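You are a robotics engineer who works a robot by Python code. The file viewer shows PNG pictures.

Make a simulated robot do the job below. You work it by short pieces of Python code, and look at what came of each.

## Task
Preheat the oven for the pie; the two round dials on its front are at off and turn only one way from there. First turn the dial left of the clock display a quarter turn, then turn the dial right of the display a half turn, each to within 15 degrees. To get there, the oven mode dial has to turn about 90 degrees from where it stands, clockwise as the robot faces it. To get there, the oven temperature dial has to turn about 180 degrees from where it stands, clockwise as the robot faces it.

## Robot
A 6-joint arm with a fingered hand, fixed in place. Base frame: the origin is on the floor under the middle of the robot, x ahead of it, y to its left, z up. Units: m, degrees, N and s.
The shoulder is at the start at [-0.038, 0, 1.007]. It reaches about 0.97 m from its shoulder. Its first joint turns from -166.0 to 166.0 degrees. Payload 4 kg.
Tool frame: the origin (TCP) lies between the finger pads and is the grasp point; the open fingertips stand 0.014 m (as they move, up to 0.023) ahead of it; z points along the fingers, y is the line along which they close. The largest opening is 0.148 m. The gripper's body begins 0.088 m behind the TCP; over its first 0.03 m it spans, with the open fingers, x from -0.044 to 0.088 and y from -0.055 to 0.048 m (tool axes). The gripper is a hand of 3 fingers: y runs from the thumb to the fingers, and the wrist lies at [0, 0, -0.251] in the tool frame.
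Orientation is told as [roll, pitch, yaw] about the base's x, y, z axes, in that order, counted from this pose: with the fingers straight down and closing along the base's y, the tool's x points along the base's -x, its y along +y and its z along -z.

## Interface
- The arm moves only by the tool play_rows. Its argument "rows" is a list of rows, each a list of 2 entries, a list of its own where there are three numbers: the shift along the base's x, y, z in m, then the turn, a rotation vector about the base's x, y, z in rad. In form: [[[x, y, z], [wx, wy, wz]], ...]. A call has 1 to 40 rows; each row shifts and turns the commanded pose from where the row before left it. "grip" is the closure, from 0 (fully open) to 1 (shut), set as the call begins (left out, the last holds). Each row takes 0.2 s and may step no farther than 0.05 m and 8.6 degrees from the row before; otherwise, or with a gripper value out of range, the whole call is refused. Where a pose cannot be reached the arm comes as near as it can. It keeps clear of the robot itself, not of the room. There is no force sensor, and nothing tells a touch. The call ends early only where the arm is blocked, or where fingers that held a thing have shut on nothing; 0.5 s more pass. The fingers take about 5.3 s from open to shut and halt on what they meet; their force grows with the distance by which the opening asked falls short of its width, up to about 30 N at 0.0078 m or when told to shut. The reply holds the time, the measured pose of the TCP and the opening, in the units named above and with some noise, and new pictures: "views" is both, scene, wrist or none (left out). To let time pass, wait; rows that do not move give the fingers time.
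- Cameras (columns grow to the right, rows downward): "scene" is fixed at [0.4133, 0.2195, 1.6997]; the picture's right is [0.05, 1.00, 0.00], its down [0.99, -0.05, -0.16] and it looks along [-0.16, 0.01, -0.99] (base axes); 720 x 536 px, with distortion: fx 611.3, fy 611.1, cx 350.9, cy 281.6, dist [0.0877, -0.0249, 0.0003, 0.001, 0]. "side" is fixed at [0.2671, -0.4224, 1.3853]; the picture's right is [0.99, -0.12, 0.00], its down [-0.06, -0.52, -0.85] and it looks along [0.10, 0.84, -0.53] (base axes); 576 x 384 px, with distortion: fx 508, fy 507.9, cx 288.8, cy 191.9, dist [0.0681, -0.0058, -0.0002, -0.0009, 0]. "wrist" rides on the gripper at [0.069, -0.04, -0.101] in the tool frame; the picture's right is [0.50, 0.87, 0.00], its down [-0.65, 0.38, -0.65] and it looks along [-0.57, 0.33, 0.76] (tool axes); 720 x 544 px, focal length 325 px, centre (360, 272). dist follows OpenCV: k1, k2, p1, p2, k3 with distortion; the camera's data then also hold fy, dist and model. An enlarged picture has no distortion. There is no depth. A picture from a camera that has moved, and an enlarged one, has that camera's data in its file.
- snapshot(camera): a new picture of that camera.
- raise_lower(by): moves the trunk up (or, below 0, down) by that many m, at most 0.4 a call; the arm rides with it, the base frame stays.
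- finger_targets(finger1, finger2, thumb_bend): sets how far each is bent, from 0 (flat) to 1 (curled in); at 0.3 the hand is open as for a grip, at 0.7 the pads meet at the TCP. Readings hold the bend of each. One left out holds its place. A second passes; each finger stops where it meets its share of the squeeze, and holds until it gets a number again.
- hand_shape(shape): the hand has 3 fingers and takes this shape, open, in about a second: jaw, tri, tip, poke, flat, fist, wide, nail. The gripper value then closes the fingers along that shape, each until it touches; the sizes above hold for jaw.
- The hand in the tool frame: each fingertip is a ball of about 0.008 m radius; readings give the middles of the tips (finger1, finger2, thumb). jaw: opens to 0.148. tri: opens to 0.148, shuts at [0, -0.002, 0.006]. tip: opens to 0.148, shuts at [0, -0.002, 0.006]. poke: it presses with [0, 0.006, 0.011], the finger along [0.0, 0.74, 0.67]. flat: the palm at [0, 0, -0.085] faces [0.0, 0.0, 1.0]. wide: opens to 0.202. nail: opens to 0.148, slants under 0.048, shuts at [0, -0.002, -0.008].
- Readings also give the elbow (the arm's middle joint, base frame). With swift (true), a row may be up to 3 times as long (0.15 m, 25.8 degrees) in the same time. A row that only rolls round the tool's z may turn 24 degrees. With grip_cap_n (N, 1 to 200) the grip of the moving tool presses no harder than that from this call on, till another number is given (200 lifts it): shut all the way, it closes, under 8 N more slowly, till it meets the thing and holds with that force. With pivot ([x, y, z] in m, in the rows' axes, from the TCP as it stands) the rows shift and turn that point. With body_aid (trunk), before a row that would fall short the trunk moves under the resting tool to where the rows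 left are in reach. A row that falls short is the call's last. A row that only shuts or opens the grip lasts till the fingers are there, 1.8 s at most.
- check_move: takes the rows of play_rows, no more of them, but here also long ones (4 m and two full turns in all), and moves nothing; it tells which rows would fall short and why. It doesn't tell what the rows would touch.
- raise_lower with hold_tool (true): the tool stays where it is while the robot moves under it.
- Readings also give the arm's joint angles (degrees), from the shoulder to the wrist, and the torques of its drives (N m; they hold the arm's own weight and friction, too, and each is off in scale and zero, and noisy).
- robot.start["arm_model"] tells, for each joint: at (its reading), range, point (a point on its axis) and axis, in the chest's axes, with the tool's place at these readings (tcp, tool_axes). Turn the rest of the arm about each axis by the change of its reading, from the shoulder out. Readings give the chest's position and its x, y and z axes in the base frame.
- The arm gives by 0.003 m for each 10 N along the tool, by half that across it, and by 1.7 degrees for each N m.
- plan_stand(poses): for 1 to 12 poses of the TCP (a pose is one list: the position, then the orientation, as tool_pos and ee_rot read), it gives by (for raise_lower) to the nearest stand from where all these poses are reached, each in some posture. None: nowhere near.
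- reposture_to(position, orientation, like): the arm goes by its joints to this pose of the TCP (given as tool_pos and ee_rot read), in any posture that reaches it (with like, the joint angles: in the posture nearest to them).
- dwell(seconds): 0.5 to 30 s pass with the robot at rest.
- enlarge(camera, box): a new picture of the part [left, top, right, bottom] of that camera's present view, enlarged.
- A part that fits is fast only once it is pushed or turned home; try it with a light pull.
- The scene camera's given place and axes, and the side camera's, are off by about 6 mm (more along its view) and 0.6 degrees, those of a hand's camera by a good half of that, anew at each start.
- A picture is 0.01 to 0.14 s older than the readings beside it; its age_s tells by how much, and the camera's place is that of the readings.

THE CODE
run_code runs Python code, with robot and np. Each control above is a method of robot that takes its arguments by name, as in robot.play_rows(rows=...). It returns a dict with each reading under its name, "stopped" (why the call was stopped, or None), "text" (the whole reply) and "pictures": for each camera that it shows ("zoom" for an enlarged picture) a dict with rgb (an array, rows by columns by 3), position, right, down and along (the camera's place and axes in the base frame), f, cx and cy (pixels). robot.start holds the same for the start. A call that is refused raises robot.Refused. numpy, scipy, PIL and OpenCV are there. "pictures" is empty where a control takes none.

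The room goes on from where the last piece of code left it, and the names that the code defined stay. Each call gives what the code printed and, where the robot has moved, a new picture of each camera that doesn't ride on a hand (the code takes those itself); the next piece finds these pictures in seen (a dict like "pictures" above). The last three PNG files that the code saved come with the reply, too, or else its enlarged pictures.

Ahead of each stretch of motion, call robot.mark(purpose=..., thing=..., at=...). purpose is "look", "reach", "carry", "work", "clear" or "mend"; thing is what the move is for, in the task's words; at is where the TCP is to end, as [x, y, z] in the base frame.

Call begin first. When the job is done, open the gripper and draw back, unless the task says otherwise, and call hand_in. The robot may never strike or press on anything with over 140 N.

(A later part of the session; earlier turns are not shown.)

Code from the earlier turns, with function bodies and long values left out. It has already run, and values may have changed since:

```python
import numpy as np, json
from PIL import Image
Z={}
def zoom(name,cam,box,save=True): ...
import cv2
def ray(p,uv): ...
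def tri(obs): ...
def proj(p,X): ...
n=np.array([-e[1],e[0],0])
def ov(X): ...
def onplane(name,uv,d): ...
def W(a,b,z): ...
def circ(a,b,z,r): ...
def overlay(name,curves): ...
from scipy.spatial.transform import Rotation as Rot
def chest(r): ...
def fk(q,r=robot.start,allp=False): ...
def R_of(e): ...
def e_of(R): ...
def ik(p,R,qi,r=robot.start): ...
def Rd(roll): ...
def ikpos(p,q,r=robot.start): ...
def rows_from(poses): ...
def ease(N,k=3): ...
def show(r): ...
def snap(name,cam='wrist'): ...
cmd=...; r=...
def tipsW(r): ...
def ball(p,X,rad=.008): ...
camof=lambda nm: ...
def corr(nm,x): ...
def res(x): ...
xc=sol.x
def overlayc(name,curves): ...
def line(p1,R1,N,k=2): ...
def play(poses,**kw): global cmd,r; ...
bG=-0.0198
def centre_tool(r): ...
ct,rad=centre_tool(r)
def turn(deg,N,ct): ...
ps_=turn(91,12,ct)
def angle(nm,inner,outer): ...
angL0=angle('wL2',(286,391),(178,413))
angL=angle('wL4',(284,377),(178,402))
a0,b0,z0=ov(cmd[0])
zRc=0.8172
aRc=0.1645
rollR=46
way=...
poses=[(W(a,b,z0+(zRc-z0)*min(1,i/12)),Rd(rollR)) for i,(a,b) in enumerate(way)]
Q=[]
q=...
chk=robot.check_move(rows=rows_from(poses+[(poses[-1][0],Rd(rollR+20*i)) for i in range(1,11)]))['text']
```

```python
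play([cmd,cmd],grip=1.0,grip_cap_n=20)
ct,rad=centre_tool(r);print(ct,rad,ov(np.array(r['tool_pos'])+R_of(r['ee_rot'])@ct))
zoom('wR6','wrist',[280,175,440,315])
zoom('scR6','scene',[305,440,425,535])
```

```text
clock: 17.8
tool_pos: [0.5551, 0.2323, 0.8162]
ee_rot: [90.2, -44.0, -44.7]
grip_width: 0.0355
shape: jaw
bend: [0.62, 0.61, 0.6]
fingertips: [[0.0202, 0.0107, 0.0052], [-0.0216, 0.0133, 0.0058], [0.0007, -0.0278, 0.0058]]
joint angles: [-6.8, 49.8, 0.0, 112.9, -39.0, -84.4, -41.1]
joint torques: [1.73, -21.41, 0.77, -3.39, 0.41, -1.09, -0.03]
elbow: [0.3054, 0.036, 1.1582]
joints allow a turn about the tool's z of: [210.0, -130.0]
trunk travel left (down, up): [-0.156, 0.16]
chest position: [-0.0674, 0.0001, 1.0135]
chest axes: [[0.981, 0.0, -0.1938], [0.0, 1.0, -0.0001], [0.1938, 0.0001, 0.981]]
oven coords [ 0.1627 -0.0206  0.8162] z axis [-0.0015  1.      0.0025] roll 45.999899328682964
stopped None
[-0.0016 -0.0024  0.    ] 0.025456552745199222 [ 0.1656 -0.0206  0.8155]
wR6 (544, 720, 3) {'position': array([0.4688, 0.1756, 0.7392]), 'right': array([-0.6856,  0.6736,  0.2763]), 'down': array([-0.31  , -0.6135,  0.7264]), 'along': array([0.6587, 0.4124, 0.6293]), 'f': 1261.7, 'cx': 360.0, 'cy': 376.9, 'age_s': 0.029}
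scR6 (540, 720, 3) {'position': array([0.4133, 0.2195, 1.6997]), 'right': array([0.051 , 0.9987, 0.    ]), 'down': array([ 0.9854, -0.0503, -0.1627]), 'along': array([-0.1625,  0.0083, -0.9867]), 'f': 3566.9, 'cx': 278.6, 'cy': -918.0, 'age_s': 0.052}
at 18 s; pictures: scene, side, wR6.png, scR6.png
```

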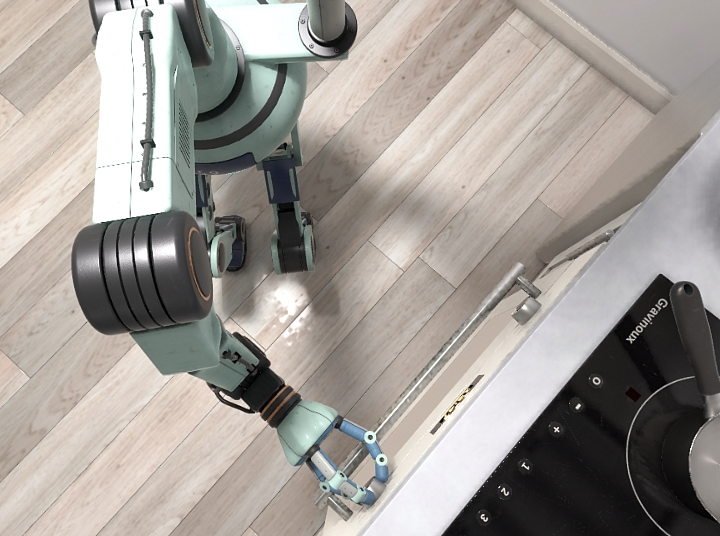

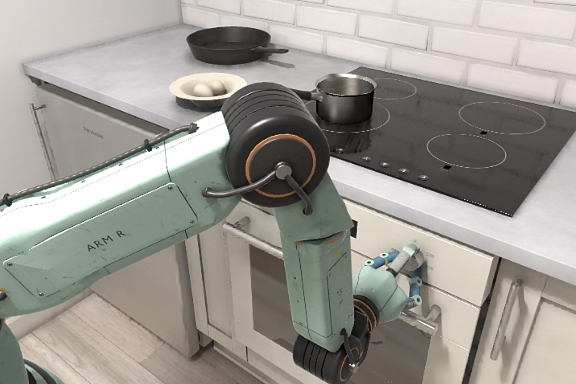

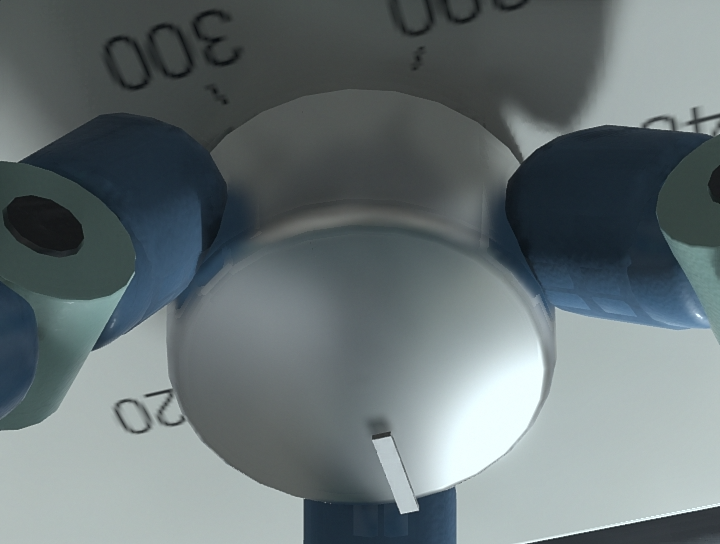

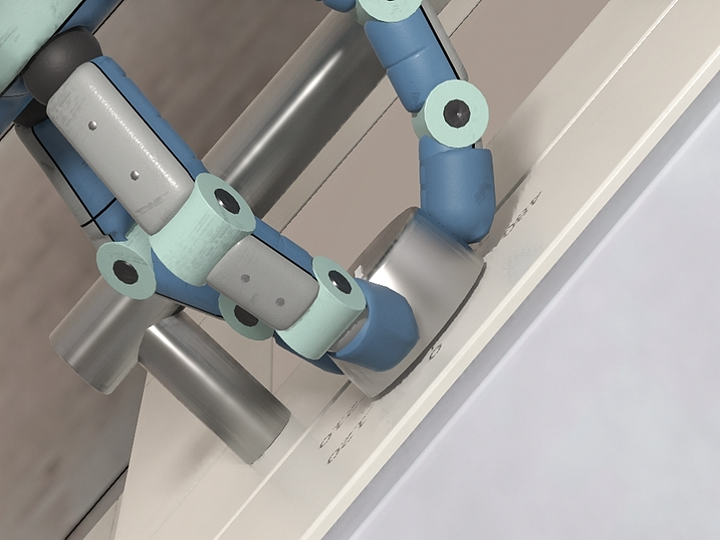

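```python
ps_=turn(181,23,np.array([-0.0009,-0.0013,0]))
robot.mark(purpose='work',thing='oven temperature dial (right of the clock display)',at=list(map(float,ps_[-1][0])))
play(ps_)
print(centre_tool(r))
zoom('wR7','wrist',[280,175,440,315])
zoom('sdR7','side',[382,230,446,286])
```

```text
clock: 22.9
tool_pos: [0.5587, 0.2291, 0.8163]
ee_rot: [-90.0, 43.4, 135.3]
grip_width: 0.036
shape: jaw
bend: [0.62, 0.61, 0.59]
fingertips: [[0.0202, 0.0107, 0.0052], [-0.0216, 0.0133, 0.0058], [-0.0002, -0.0258, 0.0044]]
joint angles: [-6.5, 49.9, 0.0, 112.5, -39.0, -84.1, 139.9]
joint torques: [1.22, -20.69, 0.68, -2.36, -0.06, -1.05, -0.07]
elbow: [0.3042, 0.0346, 1.1566]
joints allow a turn about the tool's z of: [30.0, -310.0]
trunk travel left (down, up): [-0.156, 0.16]
chest position: [-0.0674, 0.0, 1.0135]
chest axes: [[0.981, 0.0, -0.1938], [0.0, 1.0, 0.0], [0.1938, 0.0, 0.981]]
oven coords [ 0.1675 -0.0203  0.8163] z axis [ 0.0009  1.     -0.    ] roll -133.39998810424328
stopped None
(array([-0.0015, -0.0011,  0.    ]), np.float64(0.024721204307931392))
wR7 (544, 720, 3) {'position': array([0.5036, 0.1417, 0.8915]), 'right': array([ 0.6804, -0.674 , -0.2875]), 'down': array([-0.6142, -0.3107, -0.7254]), 'along': array([ 0.3997,  0.6702, -0.6254]), 'f': 1261.7, 'cx': 360.0, 'cy': 376.9, 'age_s': 0.032}
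sdR7 (384, 576, 3) {'position': array([ 0.2671, -0.4224,  1.3853]), 'right': array([ 0.9927, -0.121 ,  0.    ]), 'down': array([-0.0638, -0.5236, -0.8495]), 'along': array([ 0.1028,  0.8433, -0.5275]), 'f': 3493.1, 'cx': -568.5, 'cy': -260.7, 'age_s': 0.023}
at 23 s; pictures: scene, side, wR7.png, sdR7.png
```

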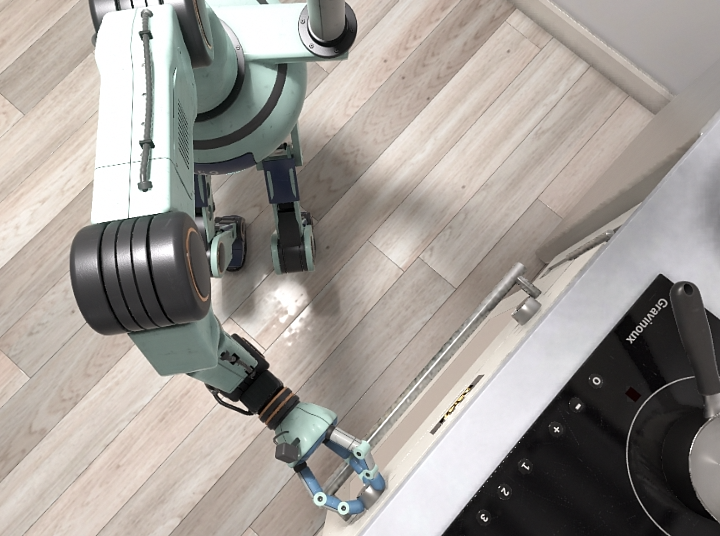

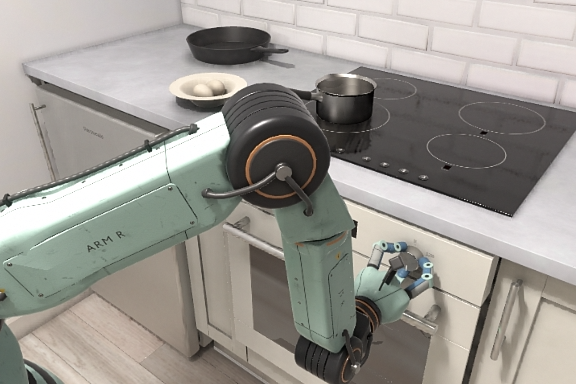

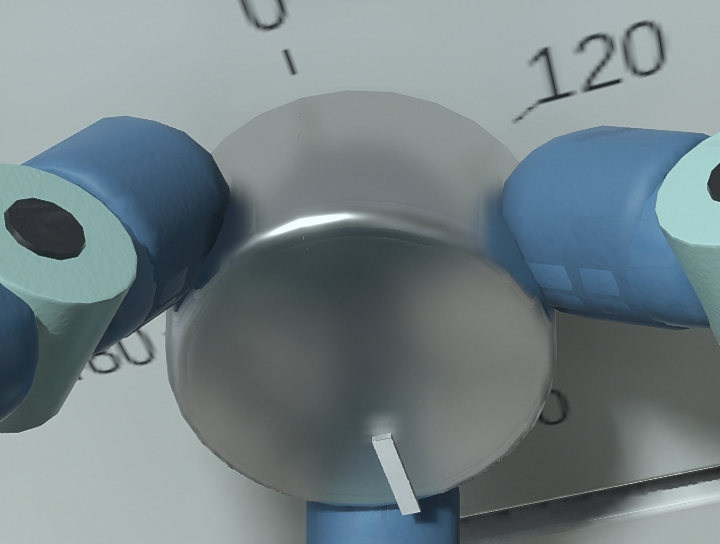

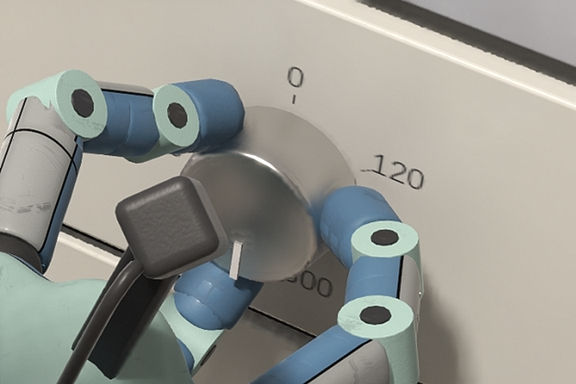

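```python
angR0=angle('wR6',(381,437),(410,512));angR=angle('wR7',(382,440),(412,514))%360
print('right',angR0,angR,angle('sdR7',(238,242),(233,278))%360)
a0,b0,z0=ov(cmd[0])
way=[(0,b0,0),(0,-.031,0),(0,-.052,.002),(.002,-.077,.007),(.006,-.102,.015),(.011,-.125,.025),(.016,-.143,.034),(.019,-.152,.04)]
poses=[(W(a0+a,b,z0+z),cmd[1]) for a,b,z in way]
chk=robot.check_move(rows=rows_from(poses))['text'];print(chk)
if abs(angR-180)<6 and chk.startswith('every row'):
    robot.mark(purpose='clear',thing='oven temperature dial (right of the clock display)',at=list(map(float,poses[-1][0])))
    play([cmd,cmd],grip=0.6)
    play(poses,grip=0.0)
    zoom('wR8','wrist',[310,80,430,180])
    zoom('sd8','side',[220,160,450,300])
    zoom('scL8','scene',[478,265,578,345])
```

```text
right 0.04547149144662548 179.9742720570601 179.46813671060514
every row is in reach
fingertips at the last pose, as now bent (base frame): [[0.499, 0.111, 0.862], [0.478, 0.132, 0.831], [0.47, 0.138, 0.875]]
clock: 24.0
tool_pos: [0.5586, 0.2291, 0.8163]
ee_rot: [-90.0, 43.4, 135.3]
grip_width: 0.0589
shape: jaw
bend: [0.54, 0.54, 0.54]
fingertips: [[0.0336, 0.0188, 0.0062], [-0.0328, 0.0194, 0.0061], [-0.0002, -0.0376, 0.006]]
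joint angles: [-6.5, 49.9, 0.0, 112.5, -39.1, -84.1, 139.8]
joint torques: [1.79, -20.85, -0.32, -3.19, 0.12, -1.21, -0.22]
elbow: [0.3042, 0.0346, 1.1566]
joints allow a turn about the tool's z of: [30.0, -310.0]
trunk travel left (down, up): [-0.156, 0.16]
chest position: [-0.0674, 0.0, 1.0135]
chest axes: [[0.981, 0.0, -0.1938], [0.0, 1.0, 0.0], [0.1938, 0.0, 0.981]]
oven coords [ 0.1675 -0.0204  0.8163] z axis [ 0.0009  1.     -0.    ] roll -133.39998810424328
stopped None
clock: 25.7
tool_pos: [0.4779, 0.1234, 0.8547]
ee_rot: [-89.9, 43.5, 135.3]
grip_width: 0.148
shape: jaw
bend: [0.3, 0.3, 0.3]
fingertips: [[0.071, 0.041, 0.0066], [-0.0714, 0.0411, 0.0058], [0.0007, -0.0817, 0.0066]]
joint angles: [8.6, 41.9, 0.0, 129.6, -53.7, -92.8, 135.5]
joint torques: [2.17, -18.05, 0.82, -2.03, -0.01, -0.96, -0.05]
elbow: [0.2829, -0.0384, 1.202]
joints allow a turn about the tool's z of: [30.0, -300.0]
trunk travel left (down, up): [-0.156, 0.16]
chest position: [-0.0676, -0.0001, 1.0135]
chest axes: [[0.9811, 0.0001, -0.1936], [0.0, 1.0, 0.0002], [0.1936, -0.0002, 0.9811]]
oven coords [ 0.1843 -0.1523  0.8547] z axis [ 0.0021  1.     -0.0013] roll -133.49988210575933
stopped None
wR8 (544, 720, 3) {'position': array([0.4224, 0.0365, 0.9307]), 'right': array([ 0.6797, -0.6749, -0.2871]), 'down': array([-0.6145, -0.3104, -0.7253]), 'along': array([ 0.4004,  0.6694, -0.6258]), 'f': 1766.4, 'cx': 305.6, 'cy': 1044.5, 'age_s': 0.041}
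sd8 (384, 576, 3) {'position': array([ 0.2671, -0.4224,  1.3853]), 'right': array([ 0.9927, -0.121 ,  0.    ]), 'down': array([-0.0638, -0.5236, -0.8495]), 'along': array([ 0.1028,  0.8433, -0.5275]), 'f': 1278.2, 'cx': 172.7, 'cy': 96.5, 'age_s': 0.032}
scL8 (540, 720, 3) {'position': array([0.4133, 0.2195, 1.6997]), 'right': array([0.051 , 0.9987, 0.    ]), 'down': array([ 0.9854, -0.0503, -0.1627]), 'along': array([-0.1625,  0.0083, -0.9867]), 'f': 4142.2, 'cx': -828.6, 'cy': 112.3, 'age_s': 0.03}
at 26 s; pictures: scene, side, wR8.png, sd8.png, scL8.png
```

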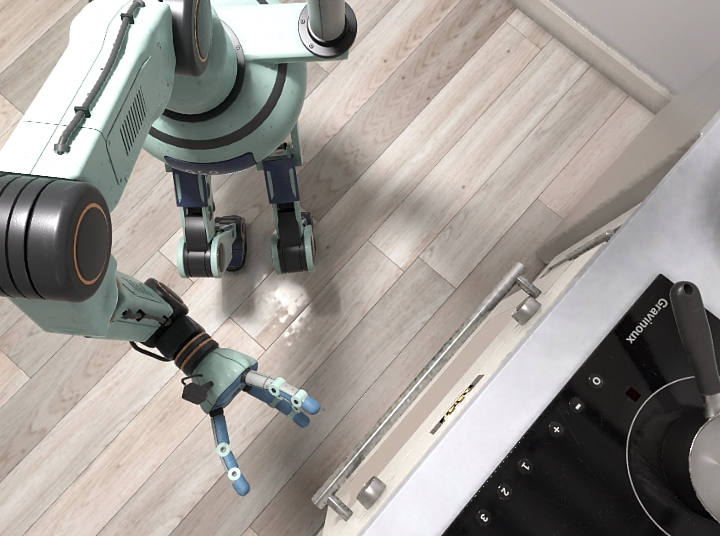

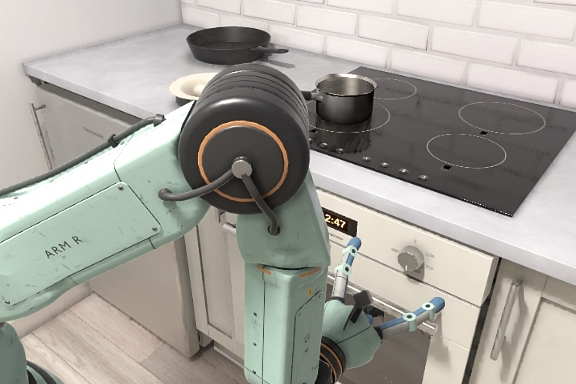

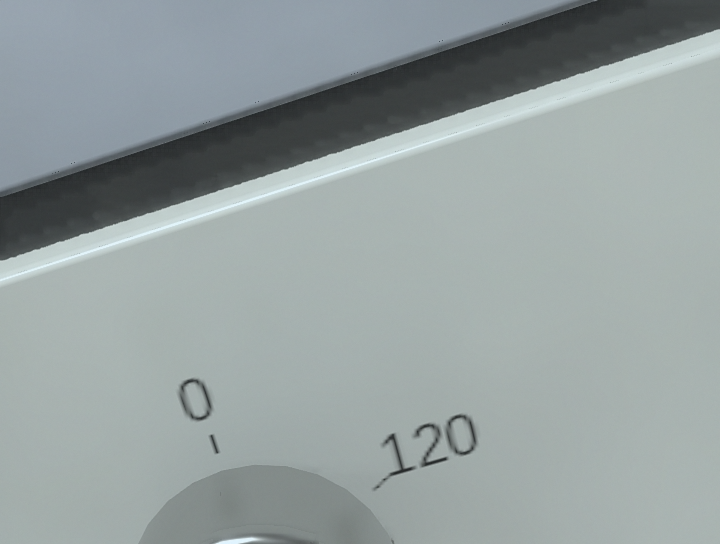

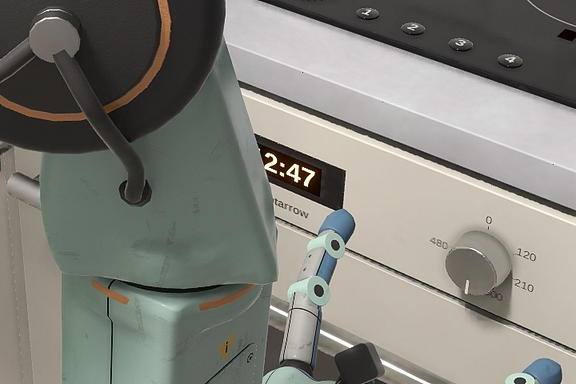

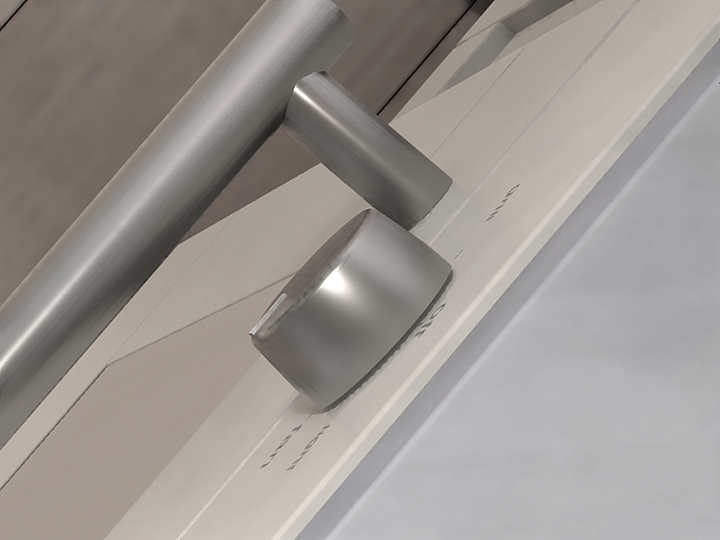

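```python
print('left',angle('scL8',(285,295),(250,333)))
zoom('sdR9','side',[382,230,446,286])
zoom('wR9','wrist',[305,140,405,220])
```

```text
left 108.32187654018607
sdR9 (384, 576, 3) {'position': array([ 0.2671, -0.4224,  1.3853]), 'right': array([ 0.9927, -0.121 ,  0.    ]), 'down': array([-0.0638, -0.5236, -0.8495]), 'along': array([ 0.1028,  0.8433, -0.5275]), 'f': 3493.1, 'cx': -568.5, 'cy': -260.7, 'age_s': 0.032}
wR9 (544, 720, 3) {'position': array([0.4224, 0.0365, 0.9307]), 'right': array([ 0.6797, -0.6749, -0.2871]), 'down': array([-0.6145, -0.3104, -0.7253]), 'along': array([ 0.4004,  0.6694, -0.6258]), 'f': 2208.0, 'cx': 394.0, 'cy': 897.6, 'age_s': 0.041}
at 26 s; pictures: sdR9.png, wR9.png
```

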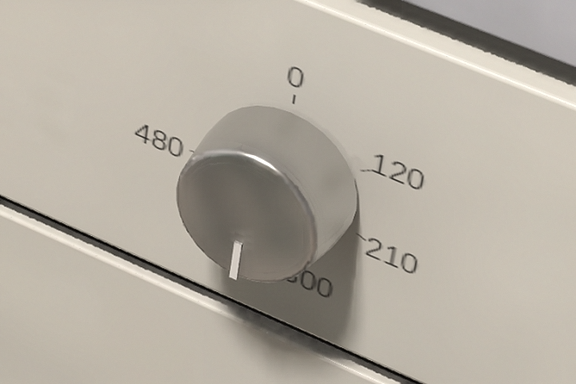

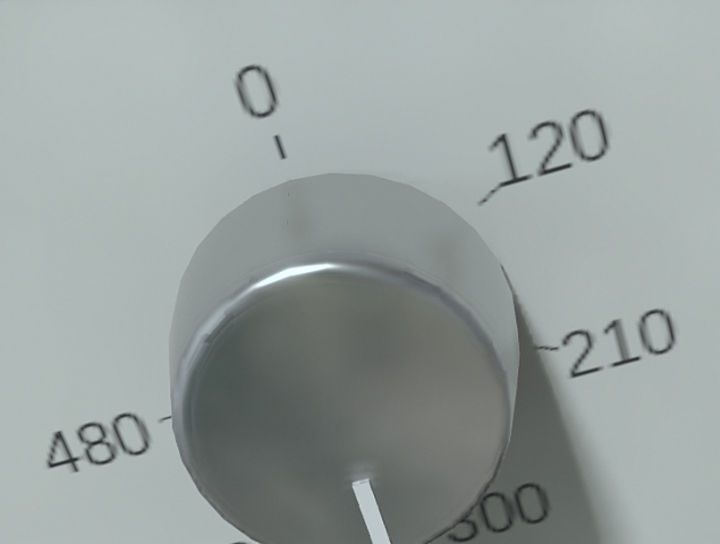

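```python
print('right',angle('sdR9',(238,242),(233,278))%360)
ims=[]
for i in range(4): ims.append(robot.enlarge(camera='scene',box=[478,265,578,345])['pictures']['zoom']['rgb'].astype(float))
av=np.mean(ims,0).astype(np.uint8)
pc=corr('scL8',xc)
def markbox(ang):
    t=np.radians(ang);d=np.array([np.sin(t),np.cos(t)]);s=np.array([np.cos(t),-np.sin(t)])
    return np.array([W(-0.1741+(d*rr+s*w)[0],-0.0226,0.8168+(d*rr+s*w)[1]) for rr,w in((.0065,-.001),(.018,-.001),(.018,.001),(.0065,.001),(.0065,-.001))])
def crop(im,ang=None):
    x0,y0,k=235,240,5
    c=cv2.resize(im[y0:y0+110,x0:x0+110],None,fx=k,fy=k,interpolation=cv2.INTER_CUBIC)
    for a_,col in (ang or []):
        q=(proj(pc,markbox(a_))-[x0,y0])*k;cv2.polylines(c,[np.round(q*16).astype(np.int32)],False,col,1,cv2.LINE_AA,4)
    return c
Image.fromarray(np.hstack([crop(Z['scL']['rgb'],[(0,(255,0,0))]),crop(av),crop(av,[(90,(255,0,0)),(108,(0,0,255))])])).save('o1.png')
snap('w9');print(proj(corr('w9',xc),W(-.1741,-.022,.8168)))
```

```text
right 179.46813671060514
[[ 23.0316 293.1738]]
at 26 s; pictures: o1.png, w9.png
```

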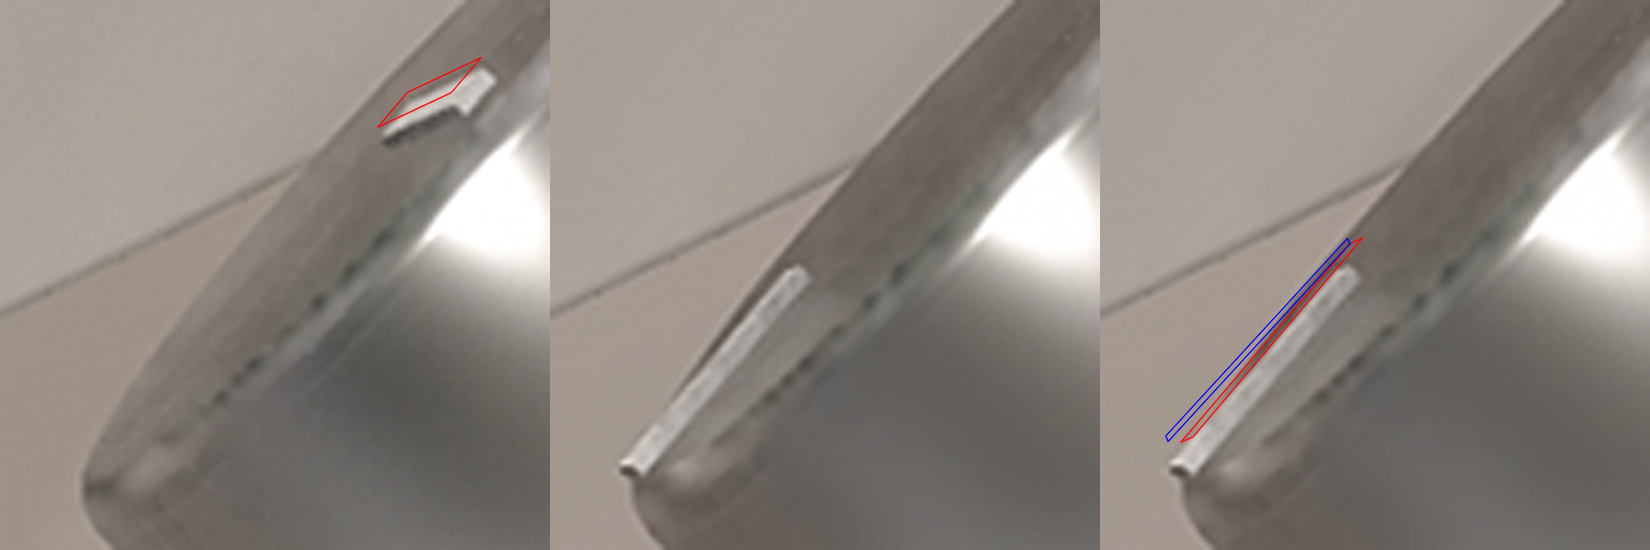

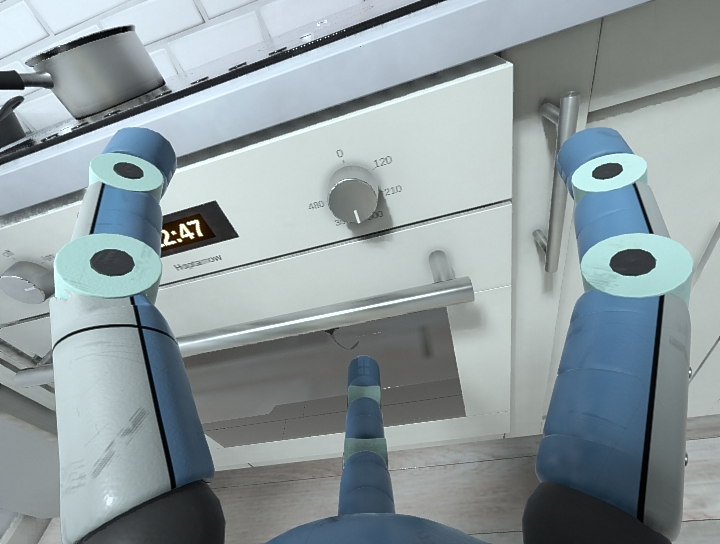

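```python
print('scene, finer points',angle('scL8',(235+(799-550)/5,240+272/5),(235+(636-550)/5,240+464/5)))
zoom('wL9','wrist',[0,250,90,320],save=False)
Image.fromarray(np.hstack([Z['wL9']['rgb'],overlayc('wL9',[markbox(90)])])).save('o1.png')
```

```text
scene, finer points 89.09989939897608
wL9 (544, 720, 3) {'position': array([0.4224, 0.0365, 0.9307]), 'right': array([ 0.6797, -0.6749, -0.2871]), 'down': array([-0.6145, -0.3104, -0.7253]), 'along': array([ 0.4004,  0.6694, -0.6258]), 'f': 2523.4, 'cx': 2797.7, 'cy': 171.0, 'age_s': 0.041}
at 26 s; pictures: o1.png
```

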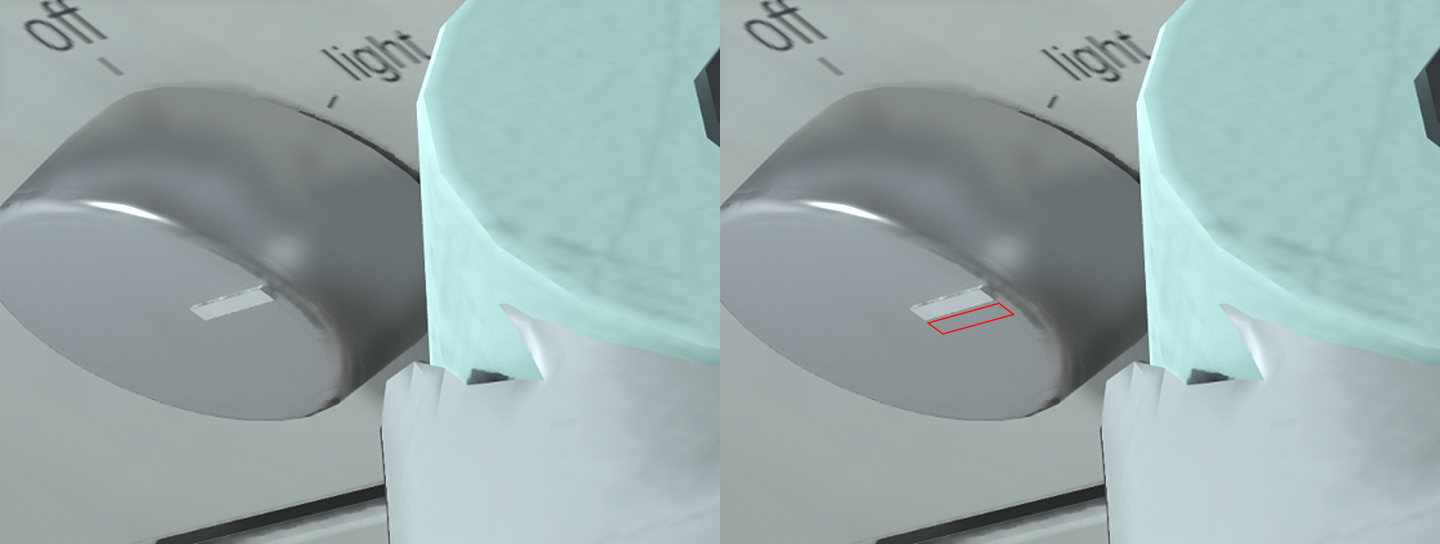

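Request:
hand_in()

```text
Handed in.
```

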